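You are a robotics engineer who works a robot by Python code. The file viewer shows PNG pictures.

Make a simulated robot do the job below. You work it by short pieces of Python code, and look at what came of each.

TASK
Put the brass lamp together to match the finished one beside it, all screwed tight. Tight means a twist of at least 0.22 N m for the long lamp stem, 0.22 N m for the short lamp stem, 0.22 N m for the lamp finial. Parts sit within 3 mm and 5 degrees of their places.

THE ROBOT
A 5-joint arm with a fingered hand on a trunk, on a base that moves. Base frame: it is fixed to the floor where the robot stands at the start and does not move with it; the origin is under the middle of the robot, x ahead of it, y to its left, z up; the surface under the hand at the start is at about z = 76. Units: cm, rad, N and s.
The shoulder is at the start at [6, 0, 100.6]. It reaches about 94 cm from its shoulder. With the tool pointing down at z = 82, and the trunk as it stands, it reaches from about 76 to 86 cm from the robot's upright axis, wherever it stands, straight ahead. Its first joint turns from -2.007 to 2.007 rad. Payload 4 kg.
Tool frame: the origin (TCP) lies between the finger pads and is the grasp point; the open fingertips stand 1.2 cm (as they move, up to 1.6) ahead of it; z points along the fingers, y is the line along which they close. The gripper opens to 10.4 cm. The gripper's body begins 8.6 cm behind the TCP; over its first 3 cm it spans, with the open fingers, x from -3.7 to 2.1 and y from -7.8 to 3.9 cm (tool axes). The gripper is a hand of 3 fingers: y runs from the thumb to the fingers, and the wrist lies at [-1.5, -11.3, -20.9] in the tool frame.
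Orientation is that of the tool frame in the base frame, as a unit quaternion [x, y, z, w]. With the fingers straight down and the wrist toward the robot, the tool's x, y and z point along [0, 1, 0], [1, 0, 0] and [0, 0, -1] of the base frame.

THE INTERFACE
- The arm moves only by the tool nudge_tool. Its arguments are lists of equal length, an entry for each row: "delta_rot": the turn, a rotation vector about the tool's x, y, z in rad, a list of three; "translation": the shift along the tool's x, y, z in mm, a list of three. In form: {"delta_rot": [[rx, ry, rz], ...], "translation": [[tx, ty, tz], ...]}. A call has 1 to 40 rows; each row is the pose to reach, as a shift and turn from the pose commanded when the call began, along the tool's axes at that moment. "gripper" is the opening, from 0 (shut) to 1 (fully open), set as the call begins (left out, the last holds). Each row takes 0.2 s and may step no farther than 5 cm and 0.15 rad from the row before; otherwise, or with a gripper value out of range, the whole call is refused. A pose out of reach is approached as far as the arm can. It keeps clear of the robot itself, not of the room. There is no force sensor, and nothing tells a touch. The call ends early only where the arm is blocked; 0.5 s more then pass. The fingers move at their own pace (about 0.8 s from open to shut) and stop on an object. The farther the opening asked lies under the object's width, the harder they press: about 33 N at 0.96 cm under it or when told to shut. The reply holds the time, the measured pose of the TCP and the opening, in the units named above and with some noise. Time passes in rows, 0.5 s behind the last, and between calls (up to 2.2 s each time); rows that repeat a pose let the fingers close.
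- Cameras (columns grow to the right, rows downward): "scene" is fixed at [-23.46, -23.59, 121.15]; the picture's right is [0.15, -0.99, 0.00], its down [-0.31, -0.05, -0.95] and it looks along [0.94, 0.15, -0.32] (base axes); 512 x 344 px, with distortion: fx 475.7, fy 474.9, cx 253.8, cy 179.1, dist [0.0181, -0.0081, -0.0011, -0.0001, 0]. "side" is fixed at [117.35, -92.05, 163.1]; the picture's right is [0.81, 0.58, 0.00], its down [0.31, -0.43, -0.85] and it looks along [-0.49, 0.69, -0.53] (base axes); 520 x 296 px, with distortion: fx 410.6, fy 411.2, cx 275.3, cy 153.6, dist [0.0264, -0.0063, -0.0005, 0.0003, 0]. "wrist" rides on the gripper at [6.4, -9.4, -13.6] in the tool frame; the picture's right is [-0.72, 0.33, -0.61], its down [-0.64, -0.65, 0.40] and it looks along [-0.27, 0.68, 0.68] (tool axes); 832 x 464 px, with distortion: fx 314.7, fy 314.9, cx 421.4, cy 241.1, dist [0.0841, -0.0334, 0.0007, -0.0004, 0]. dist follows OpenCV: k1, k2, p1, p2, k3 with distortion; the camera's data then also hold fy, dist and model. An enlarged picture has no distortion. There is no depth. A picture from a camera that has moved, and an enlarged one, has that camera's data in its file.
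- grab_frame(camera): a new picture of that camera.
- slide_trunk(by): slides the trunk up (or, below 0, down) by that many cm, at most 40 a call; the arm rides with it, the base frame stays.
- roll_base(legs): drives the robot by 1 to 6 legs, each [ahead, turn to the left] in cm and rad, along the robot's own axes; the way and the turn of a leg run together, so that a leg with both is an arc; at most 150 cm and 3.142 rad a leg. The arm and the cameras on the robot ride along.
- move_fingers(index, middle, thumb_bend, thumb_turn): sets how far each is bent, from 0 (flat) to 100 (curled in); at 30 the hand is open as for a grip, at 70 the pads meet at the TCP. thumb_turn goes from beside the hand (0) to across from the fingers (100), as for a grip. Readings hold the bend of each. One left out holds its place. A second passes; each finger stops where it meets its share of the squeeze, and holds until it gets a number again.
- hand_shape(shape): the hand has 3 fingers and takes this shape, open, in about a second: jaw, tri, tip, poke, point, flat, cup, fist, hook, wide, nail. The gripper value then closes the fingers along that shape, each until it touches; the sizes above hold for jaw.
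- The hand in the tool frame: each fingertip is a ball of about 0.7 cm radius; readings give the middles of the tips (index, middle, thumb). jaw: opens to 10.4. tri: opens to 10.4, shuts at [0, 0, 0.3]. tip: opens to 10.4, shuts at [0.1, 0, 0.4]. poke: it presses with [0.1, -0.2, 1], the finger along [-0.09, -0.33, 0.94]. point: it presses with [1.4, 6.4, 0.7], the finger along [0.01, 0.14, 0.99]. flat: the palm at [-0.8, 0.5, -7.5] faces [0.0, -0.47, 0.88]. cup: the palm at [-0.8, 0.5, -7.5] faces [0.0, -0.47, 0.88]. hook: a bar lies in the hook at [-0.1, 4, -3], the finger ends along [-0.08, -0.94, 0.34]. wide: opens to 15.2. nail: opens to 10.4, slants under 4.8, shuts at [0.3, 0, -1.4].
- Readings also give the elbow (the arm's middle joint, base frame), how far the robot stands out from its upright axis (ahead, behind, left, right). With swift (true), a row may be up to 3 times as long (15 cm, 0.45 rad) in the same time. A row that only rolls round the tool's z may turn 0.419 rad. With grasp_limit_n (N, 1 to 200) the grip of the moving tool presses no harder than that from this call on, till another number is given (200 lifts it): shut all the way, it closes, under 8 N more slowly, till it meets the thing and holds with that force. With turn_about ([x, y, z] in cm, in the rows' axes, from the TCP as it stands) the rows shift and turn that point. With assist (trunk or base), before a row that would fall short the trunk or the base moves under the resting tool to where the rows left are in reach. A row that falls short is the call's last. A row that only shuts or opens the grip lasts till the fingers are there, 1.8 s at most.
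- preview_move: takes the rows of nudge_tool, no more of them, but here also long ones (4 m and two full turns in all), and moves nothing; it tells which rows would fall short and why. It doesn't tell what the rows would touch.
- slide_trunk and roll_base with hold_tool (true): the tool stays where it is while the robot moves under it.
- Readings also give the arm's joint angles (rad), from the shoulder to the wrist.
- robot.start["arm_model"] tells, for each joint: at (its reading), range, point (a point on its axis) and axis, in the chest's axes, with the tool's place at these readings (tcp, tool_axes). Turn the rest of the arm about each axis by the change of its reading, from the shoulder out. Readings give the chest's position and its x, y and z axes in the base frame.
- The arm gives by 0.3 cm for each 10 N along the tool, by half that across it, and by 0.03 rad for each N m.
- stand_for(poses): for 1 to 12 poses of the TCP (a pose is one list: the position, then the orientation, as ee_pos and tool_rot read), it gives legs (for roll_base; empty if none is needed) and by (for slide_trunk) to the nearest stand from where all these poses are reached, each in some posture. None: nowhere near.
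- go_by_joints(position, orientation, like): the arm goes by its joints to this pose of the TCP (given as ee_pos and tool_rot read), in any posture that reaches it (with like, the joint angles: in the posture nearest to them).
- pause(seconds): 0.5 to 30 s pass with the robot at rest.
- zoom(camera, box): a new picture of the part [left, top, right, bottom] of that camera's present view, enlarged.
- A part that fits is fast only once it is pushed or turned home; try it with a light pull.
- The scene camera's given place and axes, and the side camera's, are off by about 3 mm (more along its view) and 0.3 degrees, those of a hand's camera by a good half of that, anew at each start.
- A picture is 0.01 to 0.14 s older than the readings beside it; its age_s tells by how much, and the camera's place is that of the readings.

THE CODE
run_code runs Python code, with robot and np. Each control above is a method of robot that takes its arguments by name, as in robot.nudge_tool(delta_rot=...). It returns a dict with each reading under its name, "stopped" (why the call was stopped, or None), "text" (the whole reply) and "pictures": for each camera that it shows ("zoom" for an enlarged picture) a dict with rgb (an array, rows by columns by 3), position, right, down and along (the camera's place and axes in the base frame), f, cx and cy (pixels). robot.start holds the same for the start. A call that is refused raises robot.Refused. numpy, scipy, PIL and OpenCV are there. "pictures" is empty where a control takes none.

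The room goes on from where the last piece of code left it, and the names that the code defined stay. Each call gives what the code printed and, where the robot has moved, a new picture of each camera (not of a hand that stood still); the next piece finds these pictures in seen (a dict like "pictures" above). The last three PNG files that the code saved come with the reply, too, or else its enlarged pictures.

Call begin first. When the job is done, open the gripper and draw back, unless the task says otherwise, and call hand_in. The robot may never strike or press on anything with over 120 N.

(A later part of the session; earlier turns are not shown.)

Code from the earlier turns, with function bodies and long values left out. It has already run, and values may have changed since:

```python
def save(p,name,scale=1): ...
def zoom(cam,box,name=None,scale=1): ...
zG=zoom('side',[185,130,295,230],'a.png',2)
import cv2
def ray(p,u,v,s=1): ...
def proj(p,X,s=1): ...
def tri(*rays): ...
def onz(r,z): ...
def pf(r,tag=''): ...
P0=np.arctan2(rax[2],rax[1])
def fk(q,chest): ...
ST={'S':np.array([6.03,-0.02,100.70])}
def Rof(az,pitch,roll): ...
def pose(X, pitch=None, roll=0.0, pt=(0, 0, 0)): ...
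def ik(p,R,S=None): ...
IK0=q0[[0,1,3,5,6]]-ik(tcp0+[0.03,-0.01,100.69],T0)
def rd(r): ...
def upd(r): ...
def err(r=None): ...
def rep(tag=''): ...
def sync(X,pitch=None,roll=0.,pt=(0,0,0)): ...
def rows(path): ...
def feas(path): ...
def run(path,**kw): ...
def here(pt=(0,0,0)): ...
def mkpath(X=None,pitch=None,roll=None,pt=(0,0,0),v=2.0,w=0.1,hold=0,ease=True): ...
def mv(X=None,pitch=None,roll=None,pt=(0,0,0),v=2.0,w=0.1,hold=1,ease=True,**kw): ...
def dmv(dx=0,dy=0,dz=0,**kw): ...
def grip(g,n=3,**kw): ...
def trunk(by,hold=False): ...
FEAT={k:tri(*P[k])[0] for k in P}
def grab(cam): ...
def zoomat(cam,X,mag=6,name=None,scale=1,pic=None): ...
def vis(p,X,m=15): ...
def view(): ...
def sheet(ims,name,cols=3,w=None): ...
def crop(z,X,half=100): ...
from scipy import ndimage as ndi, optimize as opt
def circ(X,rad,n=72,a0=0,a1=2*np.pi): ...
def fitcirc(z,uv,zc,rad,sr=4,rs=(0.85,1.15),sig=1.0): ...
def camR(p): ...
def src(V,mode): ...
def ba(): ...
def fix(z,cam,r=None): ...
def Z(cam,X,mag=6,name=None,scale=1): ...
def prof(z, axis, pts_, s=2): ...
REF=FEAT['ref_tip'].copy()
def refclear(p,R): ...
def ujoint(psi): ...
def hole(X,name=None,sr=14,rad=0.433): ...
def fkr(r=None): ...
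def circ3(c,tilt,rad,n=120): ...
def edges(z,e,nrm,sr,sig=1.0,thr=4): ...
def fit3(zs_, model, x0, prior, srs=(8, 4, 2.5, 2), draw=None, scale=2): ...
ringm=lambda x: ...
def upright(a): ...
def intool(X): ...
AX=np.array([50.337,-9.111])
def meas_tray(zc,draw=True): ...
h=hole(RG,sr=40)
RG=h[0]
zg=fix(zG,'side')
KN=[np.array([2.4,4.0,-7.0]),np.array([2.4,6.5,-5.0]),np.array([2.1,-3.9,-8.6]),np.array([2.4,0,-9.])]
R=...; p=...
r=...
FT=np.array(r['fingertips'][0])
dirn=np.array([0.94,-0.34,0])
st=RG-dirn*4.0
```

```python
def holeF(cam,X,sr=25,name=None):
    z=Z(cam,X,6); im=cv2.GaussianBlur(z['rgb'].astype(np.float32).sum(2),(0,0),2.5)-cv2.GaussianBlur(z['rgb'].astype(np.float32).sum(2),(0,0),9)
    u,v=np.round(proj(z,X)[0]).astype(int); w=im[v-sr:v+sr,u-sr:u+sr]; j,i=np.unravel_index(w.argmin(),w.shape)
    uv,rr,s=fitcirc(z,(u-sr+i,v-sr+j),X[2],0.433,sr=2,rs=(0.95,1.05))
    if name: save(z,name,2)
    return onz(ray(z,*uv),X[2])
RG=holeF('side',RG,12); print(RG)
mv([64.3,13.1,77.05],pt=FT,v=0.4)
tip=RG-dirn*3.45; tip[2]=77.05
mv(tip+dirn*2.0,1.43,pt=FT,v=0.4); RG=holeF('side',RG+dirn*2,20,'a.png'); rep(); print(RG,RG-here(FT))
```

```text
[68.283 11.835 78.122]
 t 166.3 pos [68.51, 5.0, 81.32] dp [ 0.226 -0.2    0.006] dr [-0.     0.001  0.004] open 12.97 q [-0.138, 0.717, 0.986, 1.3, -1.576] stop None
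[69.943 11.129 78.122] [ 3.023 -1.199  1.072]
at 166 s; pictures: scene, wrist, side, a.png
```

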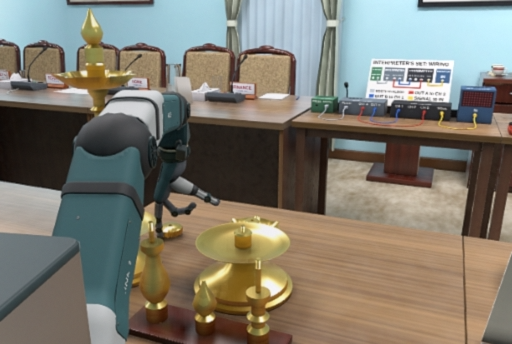

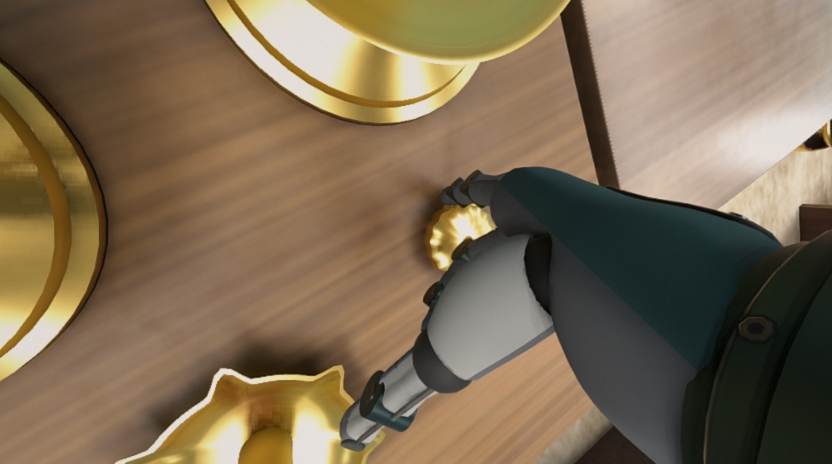

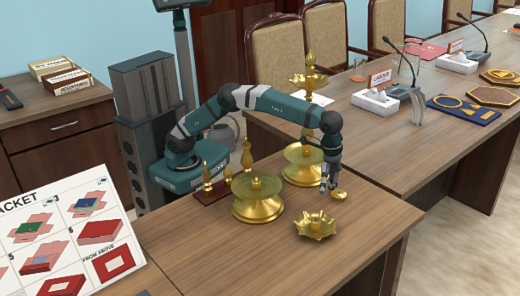

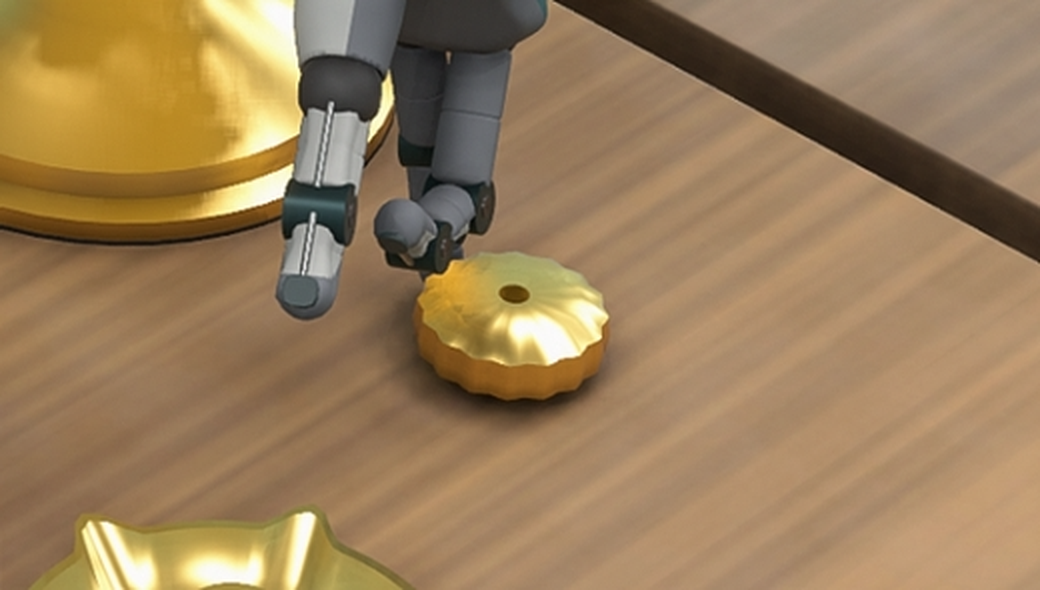

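```python
goal=np.array([75.2,6.0,RG[2]])
for it,pi_ in enumerate((1.40,1.35,1.30,1.27)):
    dn=goal-RG; dist=np.linalg.norm(dn); dn/=dist
    if dist<0.6: break
    back=here(FT)-RG; back[2]=0; back=RG+back/np.linalg.norm(back)*3.75; back[2]=77.05
    a=RG-dn*3.75; a[2]=77.05
    mv(back,pt=FT,v=0.4,hold=0); mv(a,pt=FT,v=0.4,hold=0)
    s=min(dist,2.0)
    mv(a+dn*(s+0.5),pi_,pt=FT,v=0.4); RG=holeF('side',RG+dn*s,22,'a.png'); print(RG,RG-here(FT),refclear(ST['p'],ST['R']))
```

```text
[71.347  9.663 78.122] [ 2.299 -2.339  1.072] arm plane 10.2 wrist 16.4 (z 105) cam 14.3 (z 98)
[72.878  8.228 78.122] [ 2.436 -2.296  1.072] arm plane 11.4 wrist 17.2 (z 105) cam 15.6 (z 97)
[74.349  6.746 78.122] [ 2.373 -2.348  1.072] arm plane 12.6 wrist 18.1 (z 104) cam 16.8 (z 97)
[75.26   5.902 78.122] [ 2.504 -2.24   1.072] arm plane 13.3 wrist 18.6 (z 104) cam 17.6 (z 96)
at 181 s; pictures: scene, wrist, side, a.png
```

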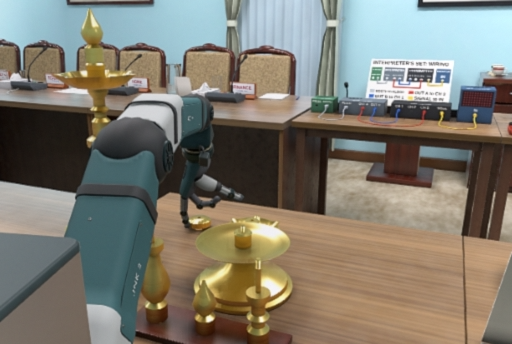

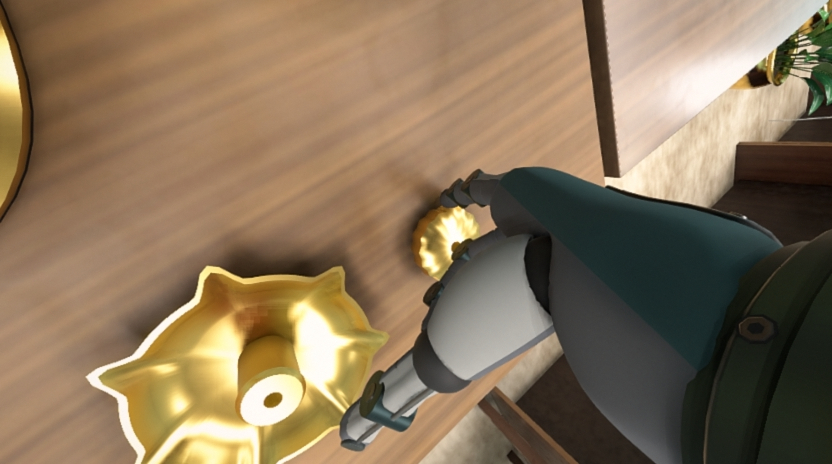

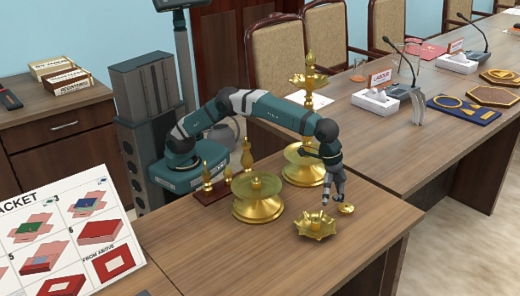

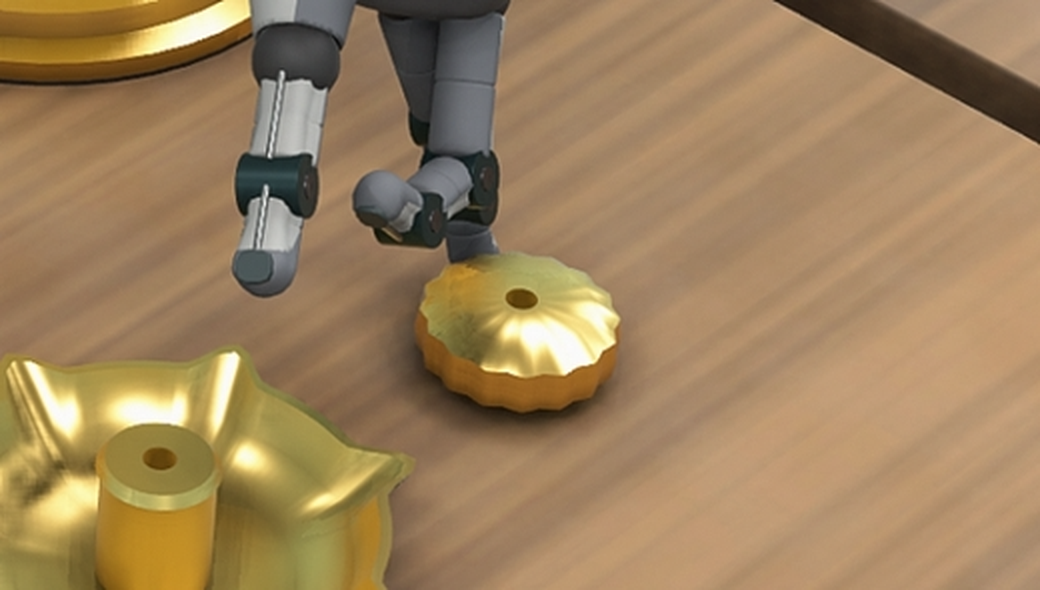

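```python
mv(here(FT)+[-0.6,0.6,0],pt=FT,v=0.4,hold=0); mv(here(FT)+[0,0,3.5],pt=FT,v=0.8,hold=0); mv([68,-3,88],pt=FT,v=1.5)
mv([62,-16,97],P0,0,v=1.5,w=0.1); trunk(18,hold=True); rep()
ims=[]
for sh in ('tip','tri','nail'):
    r=upd(robot.hand_shape(shape=sh)); pf(r,sh)
    for g in (0.5,0.3,0.1):
        r=grip(g,4,grasp_limit_n=200); pf(r,g)
        if g==0.3: ims+= [Z('side',here()+[0,0,3],6),Z('scene',here()+[0,0,3],5)]
sheet(ims[0::2]+ims[1::2],'a.png',3,520)
```

```text
t 196.7 pos [62.15, -16.21, 96.89] dp [ 0.15 -0.21 -0.11] dr [-0.001  0.002 -0.002] open 12.75 q [0.307, 0.318, 1.758, 0.421, -0.002] stop None
tip [31.0, 92.0, 30.0, 97.0] [[0.1, 5.91, 0.21], [-0.94, -0.58, -4.5], [0.02, -5.97, 0.12]] d [ 3.724 -3.943 -3.497] h [ 4.594  2.245 -4.84 ] 9.65
0.5 [50.0, 93.0, 50.0, 100.0] [[0.01, 3.32, 0.42], [-0.84, -0.33, -4.64], [0.0, -3.37, 0.35]] d [ 2.333 -3.904 -1.749] h [ 2.399  2.529 -2.902] 5.13
0.3 [57.0, 93.0, 59.0, 100.0] [[-0.04, 2.19, 0.38], [-0.84, -0.33, -4.64], [0.06, -2.38, 0.26]] d [ 1.621 -3.904 -1.225] h [ 1.52   2.529 -2.057] 2.84
0.1 [65.0, 93.0, 66.0, 100.0] [[-0.04, 1.17, 0.37], [-0.84, -0.33, -4.64], [0.01, -1.27, 0.24]] d [ 1.    -3.904 -0.573] h [ 0.712  2.529 -1.159] 0.84
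tri [33.0, 33.0, 33.0, 97.0] [[0.67, 5.36, 0.46], [-0.89, 5.6, 0.43], [-0.04, -5.93, 0.24]] d [ 3.593  3.713 -3.377] h [ 4.004  4.214 -4.88 ] 9.7
0.5 [50.0, 50.0, 50.0, 100.0] [[0.97, 3.36, 0.45], [-0.85, 3.28, 0.39], [-0.03, -3.37, 0.29]] d [ 2.381  2.285 -1.796] h [ 2.413  2.385 -2.866] 5.23
0.3 [58.0, 58.0, 58.0, 100.0] [[0.96, 2.19, 0.42], [-0.88, 2.3, 0.36], [-0.07, -2.37, 0.33]] d [ 1.653  1.672 -1.163] h [ 1.496  1.62  -2.091] 3.11
0.1 [66.0, 66.0, 65.0, 100.0] [[0.92, 1.23, 0.38], [-1.0, 1.21, 0.37], [-0.04, -1.35, 0.35]] d [ 1.044  1.024 -0.533] h [ 0.754  0.744 -1.289] 1.17
nail [32.0, 91.0, 33.0, 97.0] [[0.11, 5.81, 0.16], [-0.92, -0.36, -4.44], [0.05, -5.89, 0.22]] d [ 3.624 -3.763 -3.369] h [ 4.544  2.384 -4.836] 9.26
0.5 [57.0, 93.0, 38.0, 100.0] [[0.02, 3.27, -1.1], [-0.88, -0.43, -4.74], [-0.07, -3.44, -1.19]] d [ 1.089 -4.044 -3.021] h [ 3.274  2.509 -2.031] 5.18
0.3 [70.0, 93.0, 50.0, 100.0] [[0.26, 2.4, -1.41], [-0.88, -0.43, -4.74], [0.28, -2.34, -1.49]] d [ 0.318 -4.044 -2.598] h [ 2.765  2.509 -0.972] 3.15
0.1 [74.0, 93.0, 50.0, 100.0] [[0.32, 1.2, -1.28], [-0.88, -0.43, -4.74], [0.11, -1.28, -1.49]] d [-0.3   -4.044 -1.96 ] h [ 1.729  2.509 -0.126] 0.94
at 215 s; pictures: scene, wrist, side, a.png
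```

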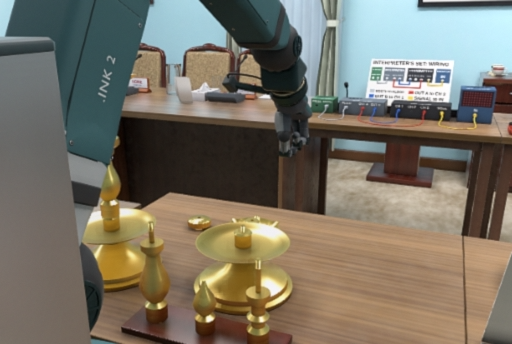

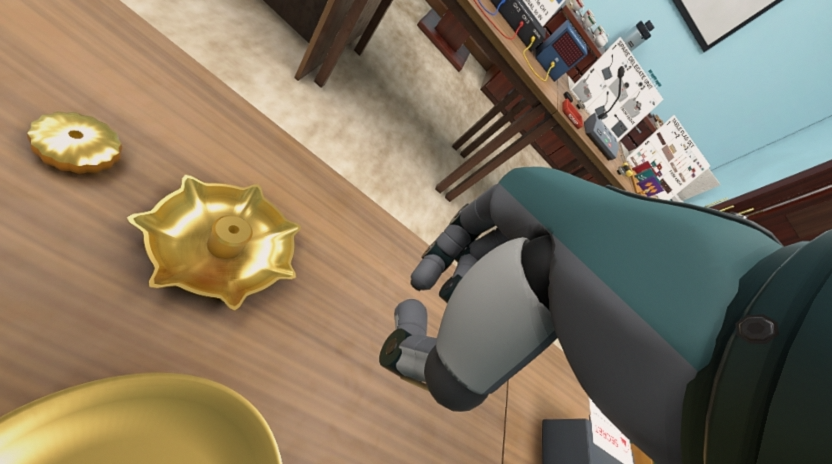

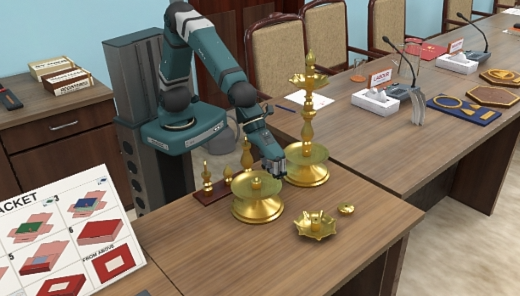

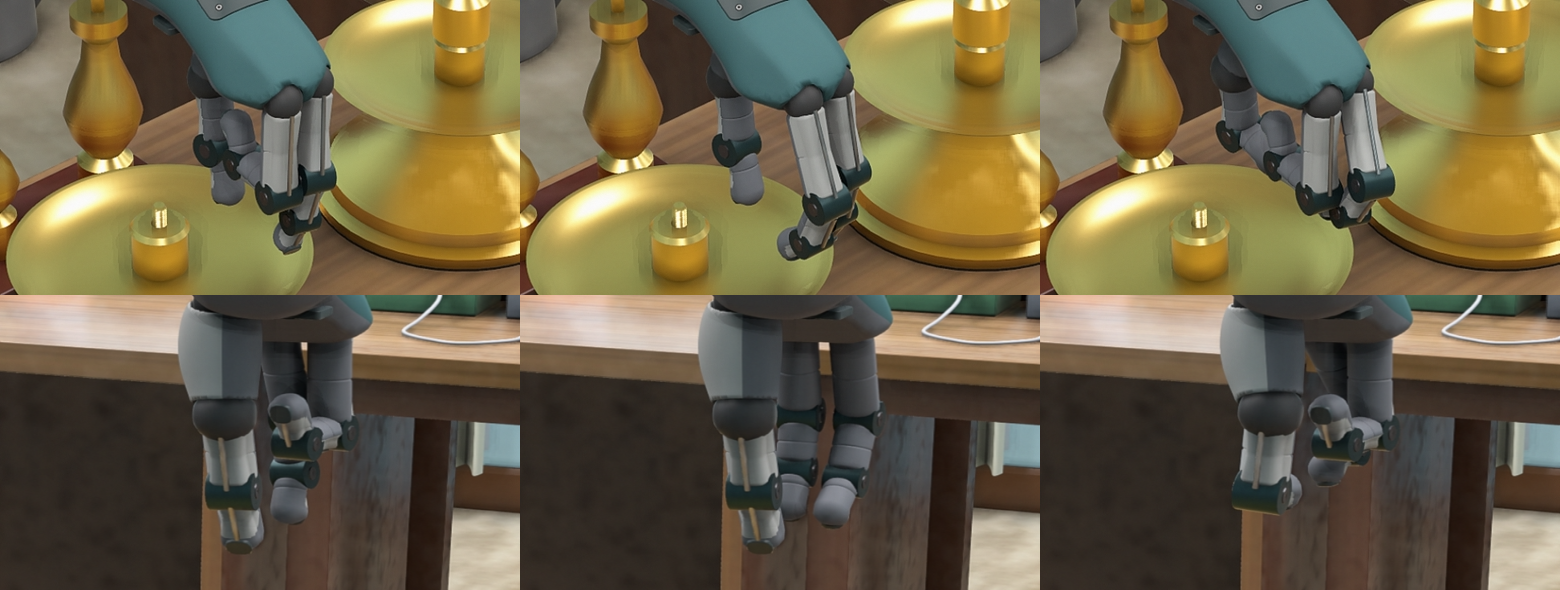

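```python
upd(robot.hand_shape(shape='tri')); grip(0.6,3)
LS=FEAT['long_sh'].copy(); GP=np.array([0.0,0.0,0.37])
for dz in (30,36,40,44):
    S=np.array([6,-.02,100.7+dz]); print(dz,[np.round(ik(*pose(X,pt=GP),S=S)+IK0,2).tolist() for X in ([*LS[:2],89.65],[*LS[:2],97],[42,-2,103],[*AX,103],[*AX,99.5])])
mv([56,-12,106]); trunk(40,hold=True); rep()
mv([44,-1,101]); rep()
```

```text
30 [[-0.02, 1.04, 2.53, -1.07, -0.0], [-0.02, 0.73, 2.67, -0.91, -0.0], [0.1, 0.46, 2.61, -0.58, -0.0], [0.24, 0.56, 2.32, -0.38, -0.0], [0.24, 0.67, 2.3, -0.47, -0.0]]
36 [[-0.02, 1.25, 2.39, -1.14, -0.0], [-0.02, 0.98, 2.56, -1.05, -0.0], [0.1, 0.71, 2.54, -0.76, -0.0], [0.24, 0.75, 2.27, -0.52, -0.0], [0.24, 0.86, 2.22, -0.59, -0.0]]
40 [[-0.02, 1.37, 2.28, -1.16, -0.0], [-0.02, 1.13, 2.47, -1.11, -0.0], [0.1, 0.87, 2.48, -0.85, -0.0], [0.24, 0.88, 2.22, -0.6, -0.0], [0.24, 0.99, 2.16, -0.65, -0.0]]
44 [[-0.02, 1.49, 2.17, -1.16, -0.0], [-0.02, 1.27, 2.37, -1.14, -0.0], [0.1, 1.02, 2.4, -0.92, -0.0], [0.24, 1.0, 2.15, -0.66, -0.0], [0.24, 1.11, 2.08, -0.7, -0.0]]
 t 226.5 pos [56.12, -12.2, 105.97] dp [ 0.12 -0.2  -0.03] dr [-0.002 -0.001 -0.002] open 6.28 q [0.269, 0.84, 2.053, -0.398, -0.002] stop None
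 t 229.4 pos [43.98, -1.12, 100.93] dp [-0.02 -0.12 -0.07] dr [-0.001 -0.001 -0.004] open 6.28 q [0.072, 0.941, 2.391, -0.838, -0.002] stop None
at 229 s; pictures: scene, wrist, side
```

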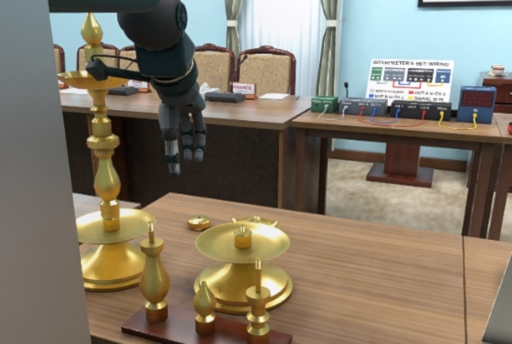

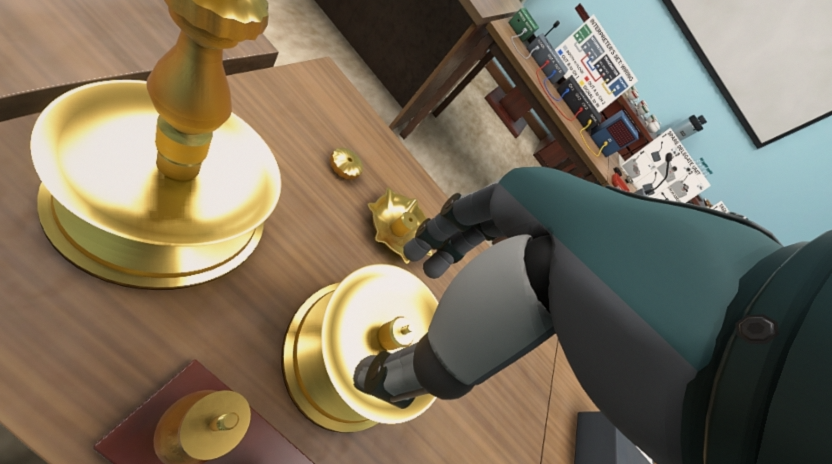

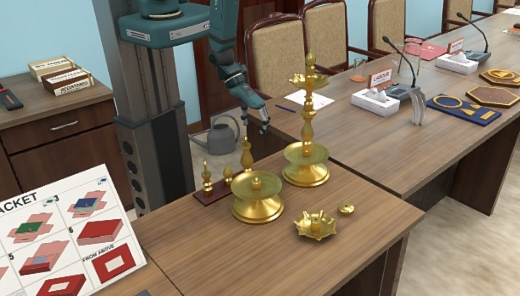

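```python
def lathe(o,a,segs,rims,C,step=0.15):
    a=np.array(a,float);a/=np.linalg.norm(a); e1=np.cross([0,1,0],a);e1/=np.linalg.norm(e1);e2=np.cross(a,e1)
    w=np.array(o)-C; wx,wy,wz=w@e1,w@e2,w@a; rho=np.hypot(wx,wy); th0=np.arctan2(wy,wx)
    Pn=[];Tn=[]
    for r1,z1,r2,z2,n in segs:
        al=np.arctan2(r1-r2,z2-z1); c=np.clip(-(r1+np.tan(al)*(z1+wz))/rho,-1,1)
        for s in (1,-1):
            th=th0+s*np.arccos(c); e=np.cos(th)*e1+np.sin(th)*e2; t=(np.arange(n)+.5)[:,None]/n
            A=o+r1*e+z1*a;Bq=o+r2*e+z2*a; Pn.append(A+(Bq-A)*t);Tn.append(np.tile(Bq-A,(n,1)))
    for r_,z_,half,n in rims:   # half: angular half width about the side facing the camera
        th=th0+np.pi+np.linspace(-half,half,n); e=np.cos(th)[:,None]*e1+np.sin(th)[:,None]*e2
        Pn.append(o+r_*e+z_*a);Tn.append(np.cross(a,e))
    return np.vstack(Pn),np.vstack(Tn)
def fitL(zs_,model,x0,prior,srs=(8,4,2.5,2),draw=None):
    x0=np.array(x0,float);x=x0.copy();prior=np.array(prior,float)
    for sr in srs:
        data=[]
        for z in zs_:
            Pn,Tn=model(x,z['position']); e=proj(z,Pn); t=proj(z,Pn+0.01*Tn)-e; t/=np.linalg.norm(t,axis=1)[:,None]; nr=np.stack([t[:,1],-t[:,0]],1)
            q,ok=edges(z,e,nr,sr,thr=2.5); data.append((z,q,nr,ok))
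        def res(x): return np.concatenate([((proj(z,model(x,z['position'])[0])-q)*nr).sum(1)[ok] for z,q,nr,ok in data]+[(x-x0)/prior*0.3])
        o=opt.least_squares(res,x,loss='cauchy',f_scale=max(0.4,sr/6),x_scale=np.minimum(prior,0.1)); x=o.x
    if draw:
        for z,nm in zip(zs_,draw):
            if not nm: continue
            s=2 if z['rgb'].shape[1]<600 else 1
            im=cv2.resize(z['rgb'],None,fx=s,fy=s,interpolation=cv2.INTER_CUBIC)
            for q in proj(z,model(x,z['position'])[0],s): cv2.circle(im,tuple(np.round(q).astype(int)),1,(255,0,0),-1)
            save(im,nm)
    return x,np.median(np.abs(o.fun)),len(o.fun)
def mlong(x,C):
    segs=[(1.68,0.3,1.68,2.3,10),(1.69,12.3,1.69,13.15,5),(0.38,13.9,0.38,16.2,10),(2.28,7.0,1.45,9.4,8),(1.6,4.0,2.2,5.5,5)]
    rims=[(1.68,0.0,1.2,12),(1.69,13.28,np.pi,30),(1.68,2.55,1.2,10)]
    return lathe(x[:3],[x[3],x[4],1],segs,rims,C)
zs=Z('scene',[*LS[:2],85],2.8); zd=Z('side',[*LS[:2],85],5)
print(fitL([zs,zd],mlong,[*LS[:2],76.95,0,0],[.3,.3,.3,.02,.02],srs=(4,2.5,2),draw=['a.png','b.png']))
zw=Z('wrist',LS,4); print(fit3([zw],ringm,[*LS,0,0,1.69],[.3,.3,.01,1e-4,1e-4,.05],srs=(16,8,4,2),draw=['c.png']))
```

```text
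(array([37.074,  2.203, 76.88 ,  0.006, -0.001]), np.float64(0.25937216481762704), 199)
(array([37.187,  2.215, 90.229,  0.   , -0.   ,  1.683]), np.float64(0.22728959371993906), 125)
at 229 s; pictures: a.png, b.png, c.png
```

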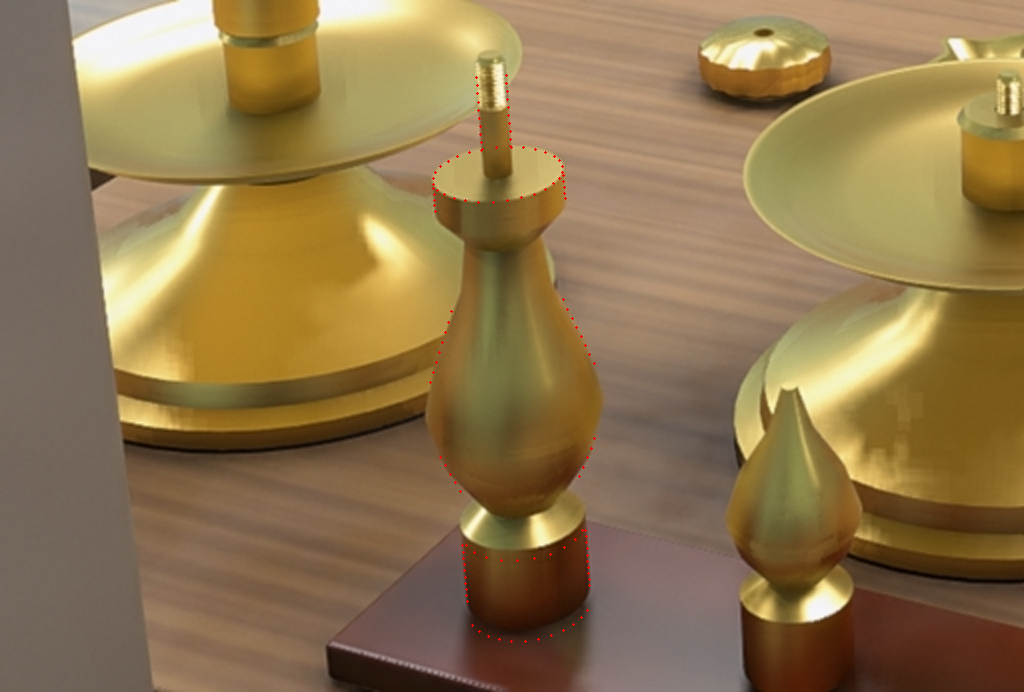

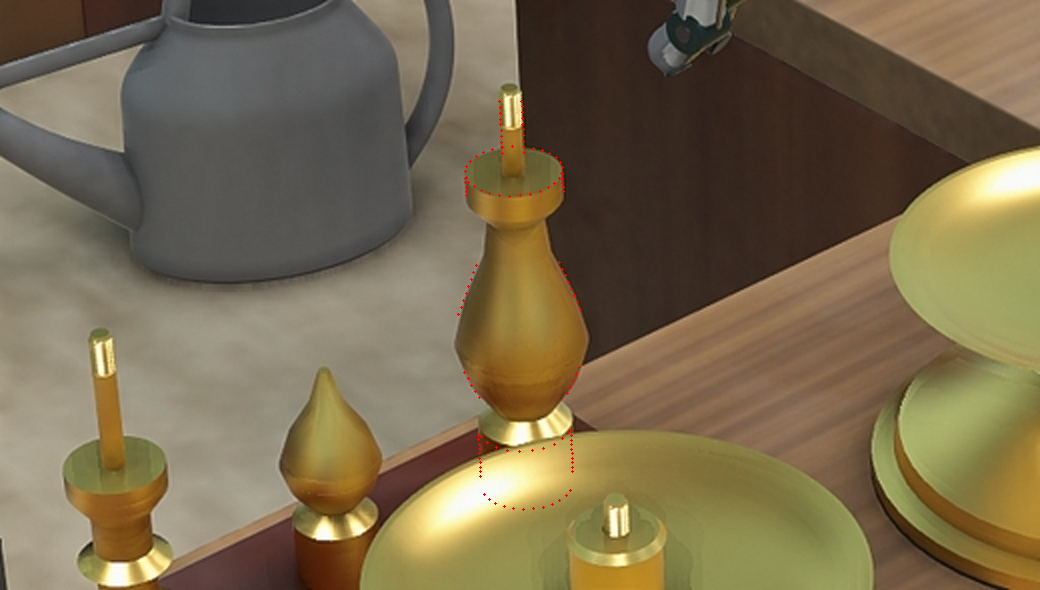

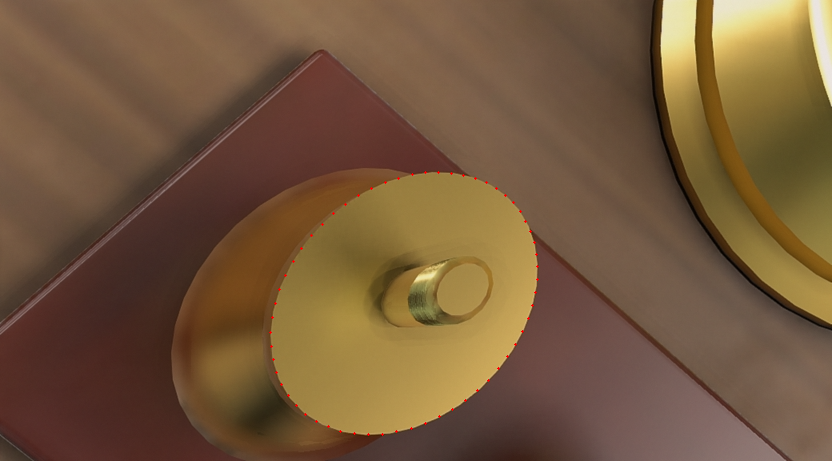

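```python
zs1=Z('scene',[*LS[:2],80],5); zs2=Z('scene',[*LS[:2],88.5],5)
def mlongP(x,C,o=None,a=(0,0,1)):
    zb,rs_,zt,ru1,ru2,rl1,rl2,rst=x[:8]
    o=np.array([x[8],x[9],x[10]]) if o is None else o   # origin: centre of the shoulder face
    segs=[(rs_,zb+.3,rs_,zt-.2,10),(1.68,-0.95,1.68,-0.15,5),(rst,0.6,rst,2.9,10),(ru1,-6.3,ru2,-4.3,8),(rl1,-9.2,rl2,-8.4,4)]
    rims=[(rs_,zb,1.2,14),(1.68,0,np.pi,30),(rs_,zt,1.2,12)]
    return lathe(o,a,segs,rims,C)
XL,m,n=fitL([zs1,zs2,zd],mlongP,[-12.97,1.66,-10.42,2.22,1.5,1.6,2.05,0.38,37.17,2.2,90.2],[.3,.1,.3,.3,.3,.3,.3,.05,.2,.2,.2],srs=(6,4,2.5,2),draw=['a.png','b.png',None]); print(XL,m,n)
def mlong(x,C): return mlongP(XL,C,np.array(x[:3]),[x[3],x[4],1])
print(fitL([zs1,zs2,zd],mlong,[*XL[8:11],0,0],[.3,.3,.3,.02,.02],srs=(4,2.5,2)))
```

```text
[-12.934   1.681 -10.44    2.248   1.581   1.492   2.002   0.35   37.159   2.199  90.158] 0.4726537971889019 254
(array([37.169,  2.192, 90.154,  0.001, -0.001]), np.float64(0.5026768120283265), 244)
at 229 s; pictures: a.png, b.png
```

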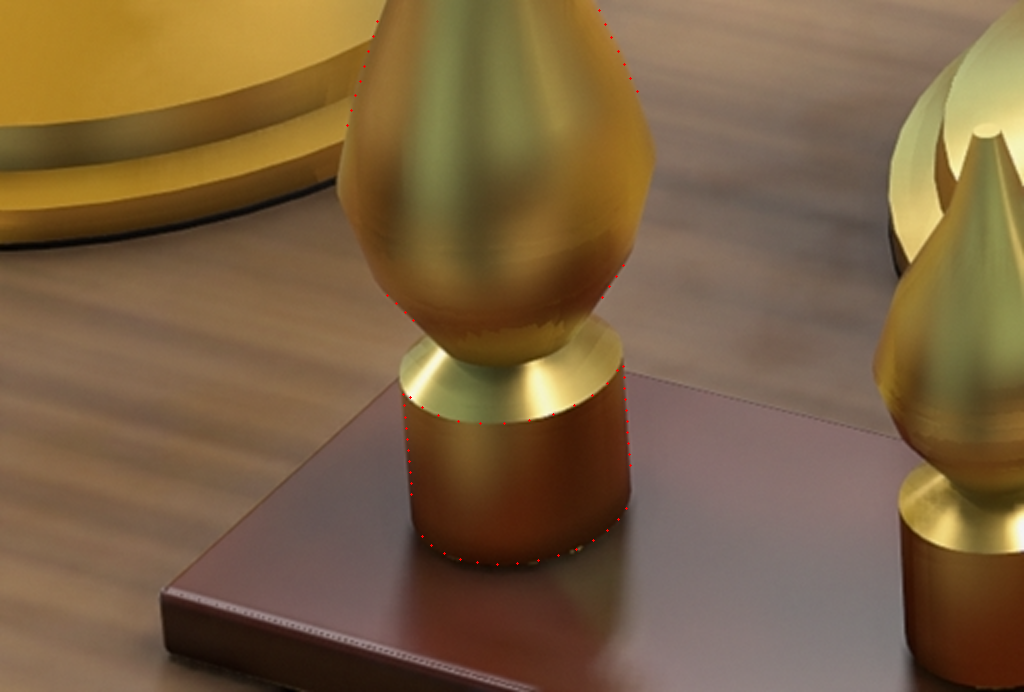

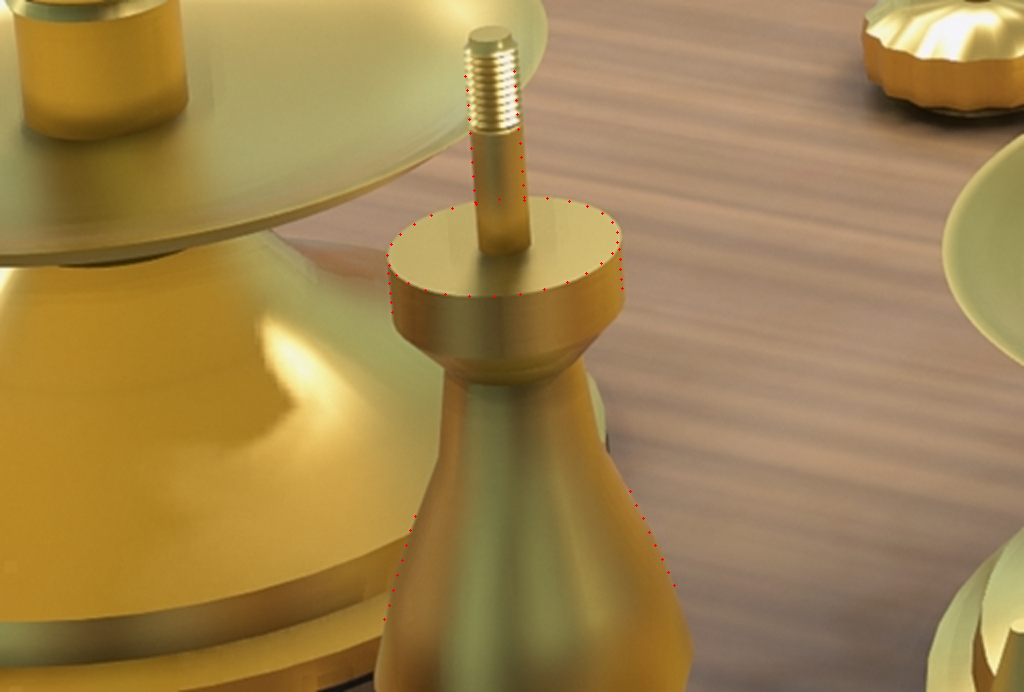

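```python
LS=np.array([37.17,2.2,90.16])
def rebase(k=1.0):
    d=fkr()[0]-ST['p']; ST['p']=ST['p']+k*d; return d
mv([*LS[:2],96],pt=GP,v=1.2,gripper=0.55); print(rebase())
mv([*LS[:2],89.62],pt=GP,v=0.8,hold=2); print(rebase(0.5)); mv([*LS[:2],89.62],pt=GP,hold=1); rep(); print(fkr()[0]-ST['p'])
Z('scene',LS,5,'a.png',2)
grip(0.40,3); r=grip(0.0,8,grasp_limit_n=22); rep(); pf(r); print(fkr()[0]-ST['p'])
def meas(model,X,L,draw=True,a=(0,0),srs=(10,6,4,2.5,2),mags=(2.8,5),pr=.5):
    c=np.array(X)-[0,0,L]
    zs=Z('scene',c,mags[0]); zd=Z('side',c,mags[1])
    x,m,n=fitL([zs,zd],model,[*X,*a],[pr,pr,pr,.05,.05],srs=srs,draw=['b.png','c.png'] if draw else None)
    return x,round(m,2)
print(meas(mlong,LS,5))
```

```text
[ 0.081 -0.18  -0.072]
[-0.102 -0.048 -0.071]
 t 235.5 pos [37.14, 2.14, 90.01] dp [-0.03 -0.06  0.02] dr [-0.     0.003 -0.003] open 5.66 q [-0.021, 1.365, 2.29, -1.157, 0.0] stop None
[-0.102 -0.048 -0.071]
 t 239.1 pos [37.08, 2.17, 89.93] dp [-0.09 -0.03 -0.06] dr [-0.     0.003 -0.003] open 2.43 q [-0.023, 1.365, 2.288, -1.157, 0.002] stop None
 [60.0, 60.0, 60.0, 100.0] [[0.9, 2.02, 0.39], [-0.92, 1.95, 0.4], [0.0, -2.24, 0.27]] d [ 1.527  1.493 -1.132] h [ 1.379  1.317 -1.951] 2.43
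[ 0.003  0.024 -0.074]
(array([37.138,  2.174, 90.151,  0.005, -0.003]), np.float64(0.27))
at 239 s; pictures: scene, wrist, side, a.png, b.png, c.png
```

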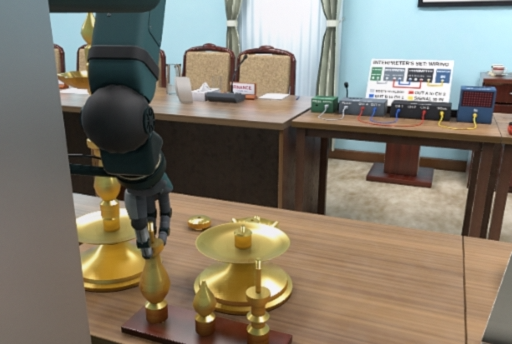

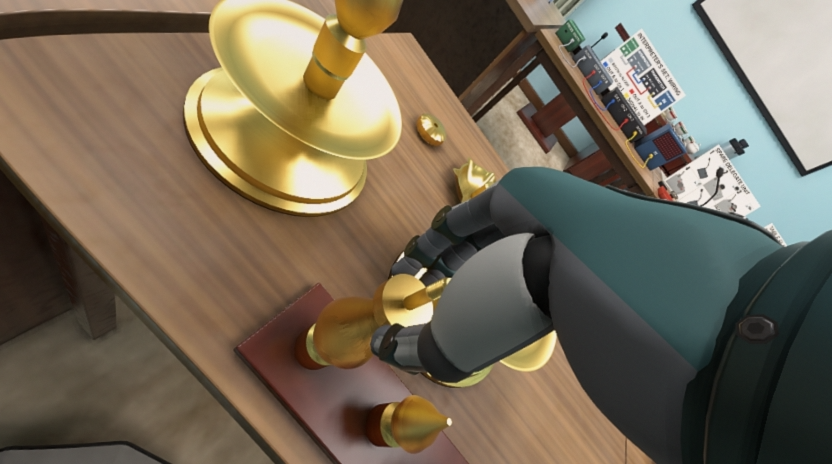

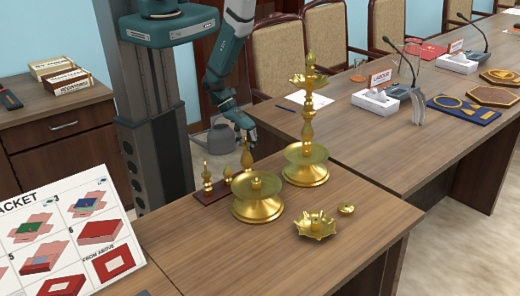

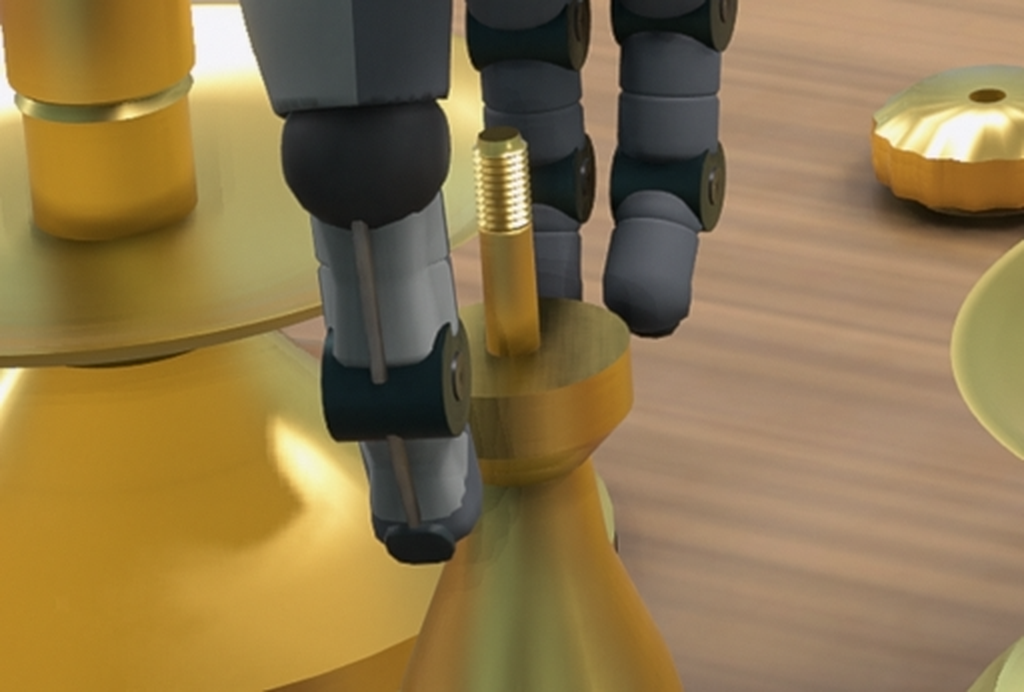

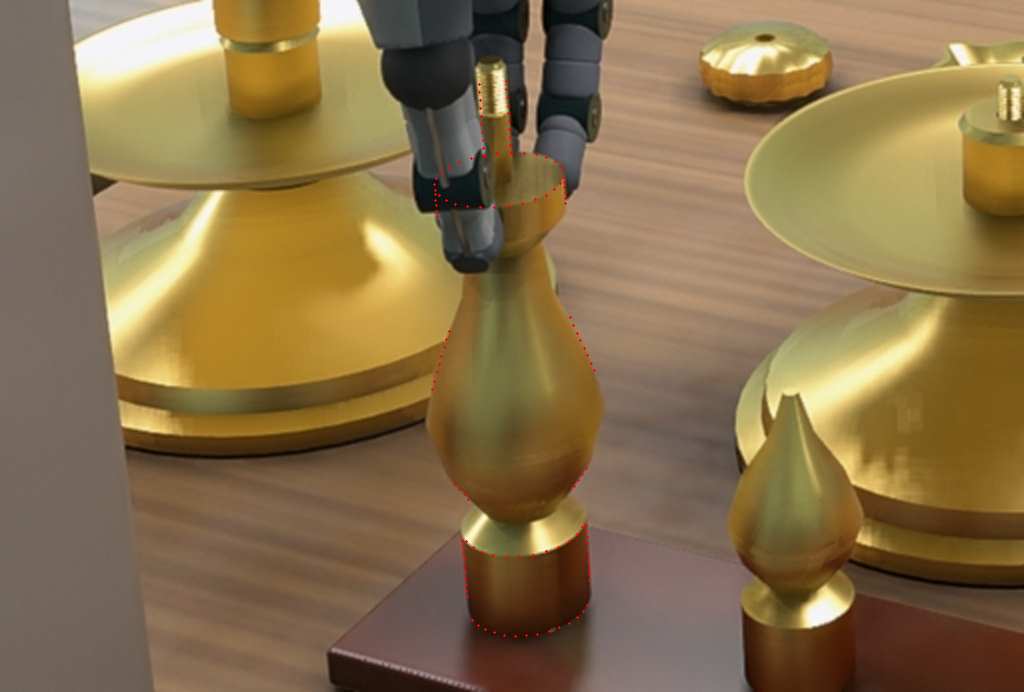

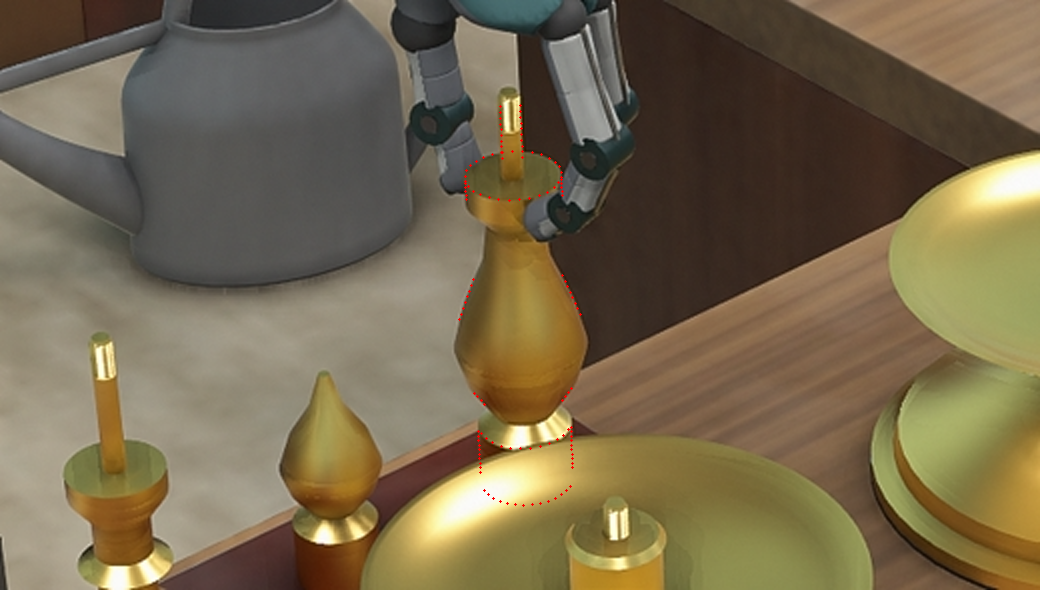

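```python
dmv(dz=1.0,v=0.25); print(meas(mlong,LS+[0,0,1],5,False),ST['r']['fingertips'])
dmv(dz=2.0,v=0.4); rep(); pf(ST['r']); print(meas(mlong,LS+[0,0,3],6))
Z('scene',[*LS[:2],79],6,'a.png',2);
```

```text
(array([37.224,  2.232, 91.168,  0.009,  0.005]), np.float64(0.26)) [[0.93, 1.95, 0.51], [-0.92, 1.95, 0.4], [0.09, -2.15, 0.28]]
 t 242.9 pos [37.17, 2.08, 93.08] dp [ 0.   -0.12  0.09] dr [-0.     0.006 -0.003] open 2.18 q [-0.023, 1.267, 2.37, -1.14, 0.0] stop None
 [59.0, 60.0, 60.0, 100.0] [[0.97, 2.01, 0.48], [-0.92, 1.95, 0.4], [0.09, -2.15, 0.28]] d [ 1.593  1.493 -1.07 ] h [ 1.316  1.317 -1.886] 2.18
(array([37.228,  2.24 , 93.145,  0.017,  0.006]), np.float64(0.34))
at 243 s; pictures: scene, wrist, side, b.png, c.png, a.png
```

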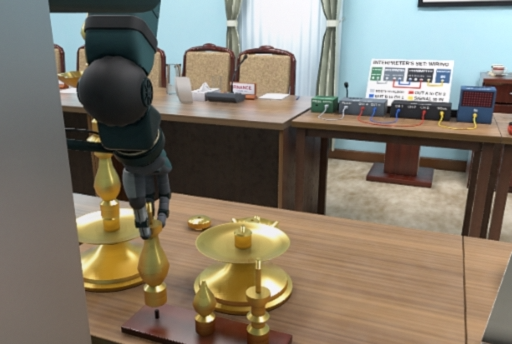

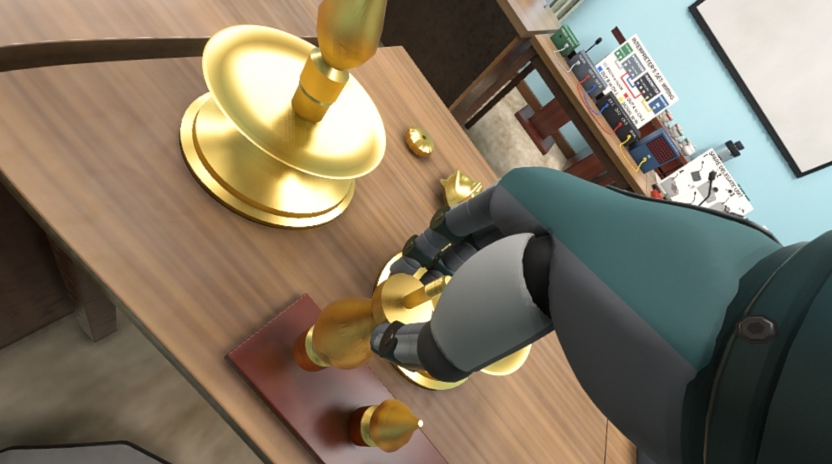

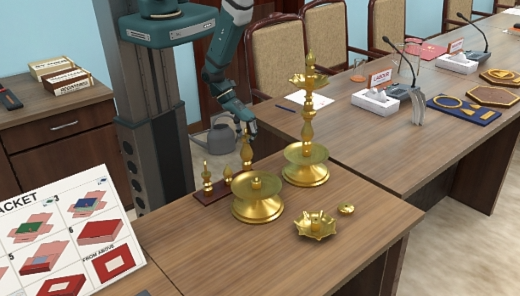

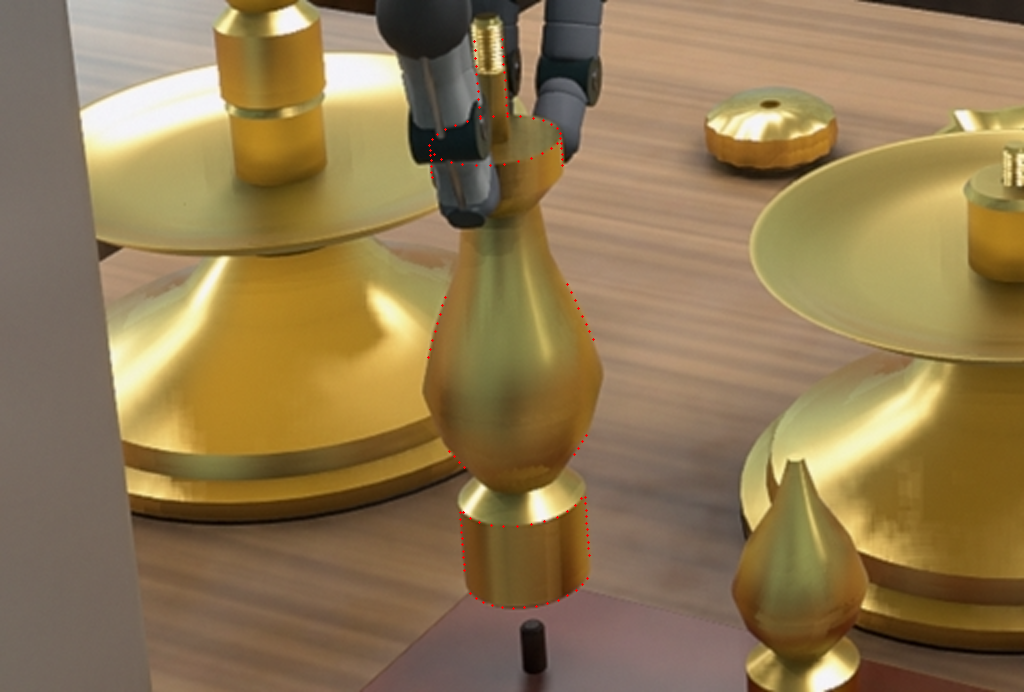

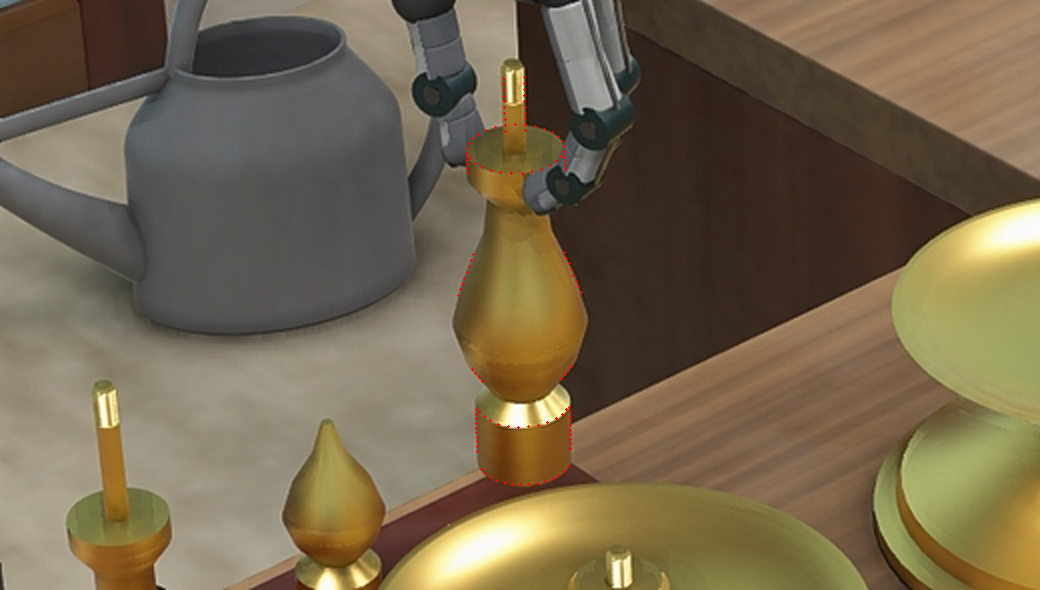

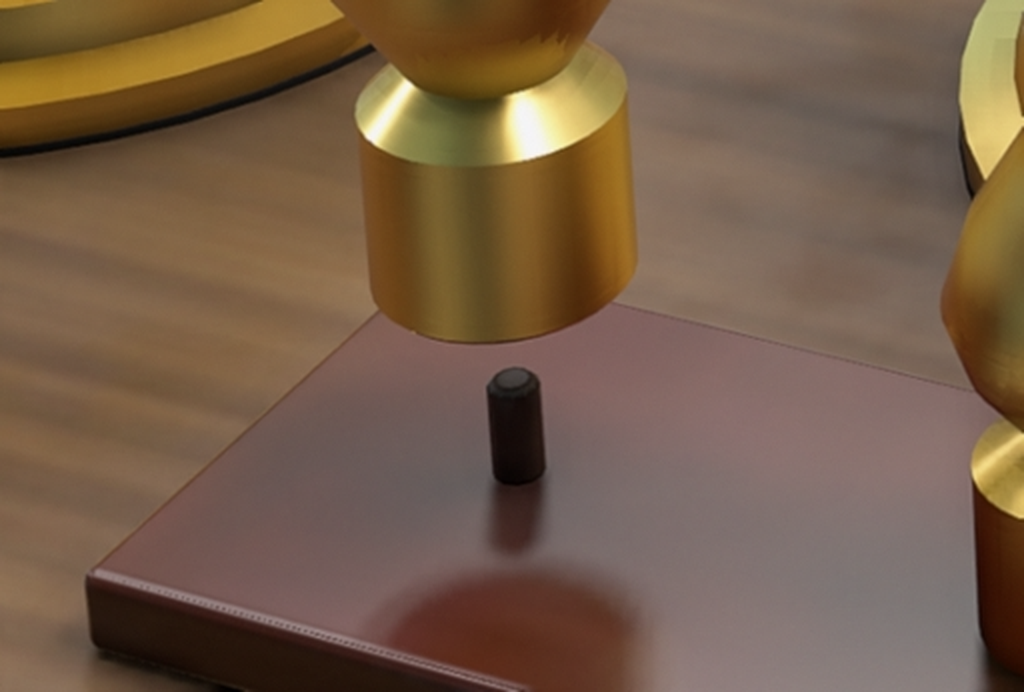

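```python
mv([37.5,2.1,97],pt=GP,v=1,hold=0); mv([41.5,0.3,103],pt=GP,v=1,hold=0); mv([*AX,102.5],pt=GP,v=1,hold=3); rep(); pf(ST['r'])
LL=12.934
def state(model,L,Xtop,draw=True,a=(0,0),**kw):
    x,m=meas(model,Xtop,L*0.55,draw,a,**kw); a=np.array([x[3],x[4],1]); a/=np.linalg.norm(a); bot=x[:3]-L*a
    print('top',x[:3],'tilt',x[3:5],'bot',bot,'off',bot[:2]-AX,'fit',m); return x[:3],bot,a
top,bot,a=state(mlong,LL,[*AX,103.05],mags=(2.6,4.5))
def mstud(x,C): return lathe(x[:3],[0,0,1],[(0.375,-1.1,0.375,-0.25,8)],[(0.3,0,np.pi,16),(1.57,-1.6,1.3,16)],C)
zs=Z('scene',[*AX,88.3],6); zd=Z('side',[*AX,88.3],6)
print(fitL([zs,zd],mstud,[*AX,88.05],[.2,.2,.2],srs=(4,2.5,2),draw=['a.png',None]))
```

```text
t 252.1 pos [50.47, -9.07, 102.8] dp [ 0.133  0.041 -0.07 ] dr [-0.001  0.002  0.003] open 2.17 q [0.236, 0.88, 2.215, -0.593, -0.003] stop None
 [60.0, 61.0, 60.0, 100.0] [[0.94, 2.02, 0.57], [-0.76, 2.01, 0.35], [-0.04, -2.01, 0.33]] d [ 1.671  1.489 -0.946] h [ 1.27   1.395 -1.804] 2.17
top [ 50.366  -9.178 103.033] tilt [0.014 0.016] bot [50.179 -9.387 90.103] off [-0.158 -0.276] fit 0.26
(array([50.356, -9.13 , 88.137]), np.float64(0.38182691895797216), 81)
at 252 s; pictures: scene, wrist, side, b.png, c.png, a.png
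```

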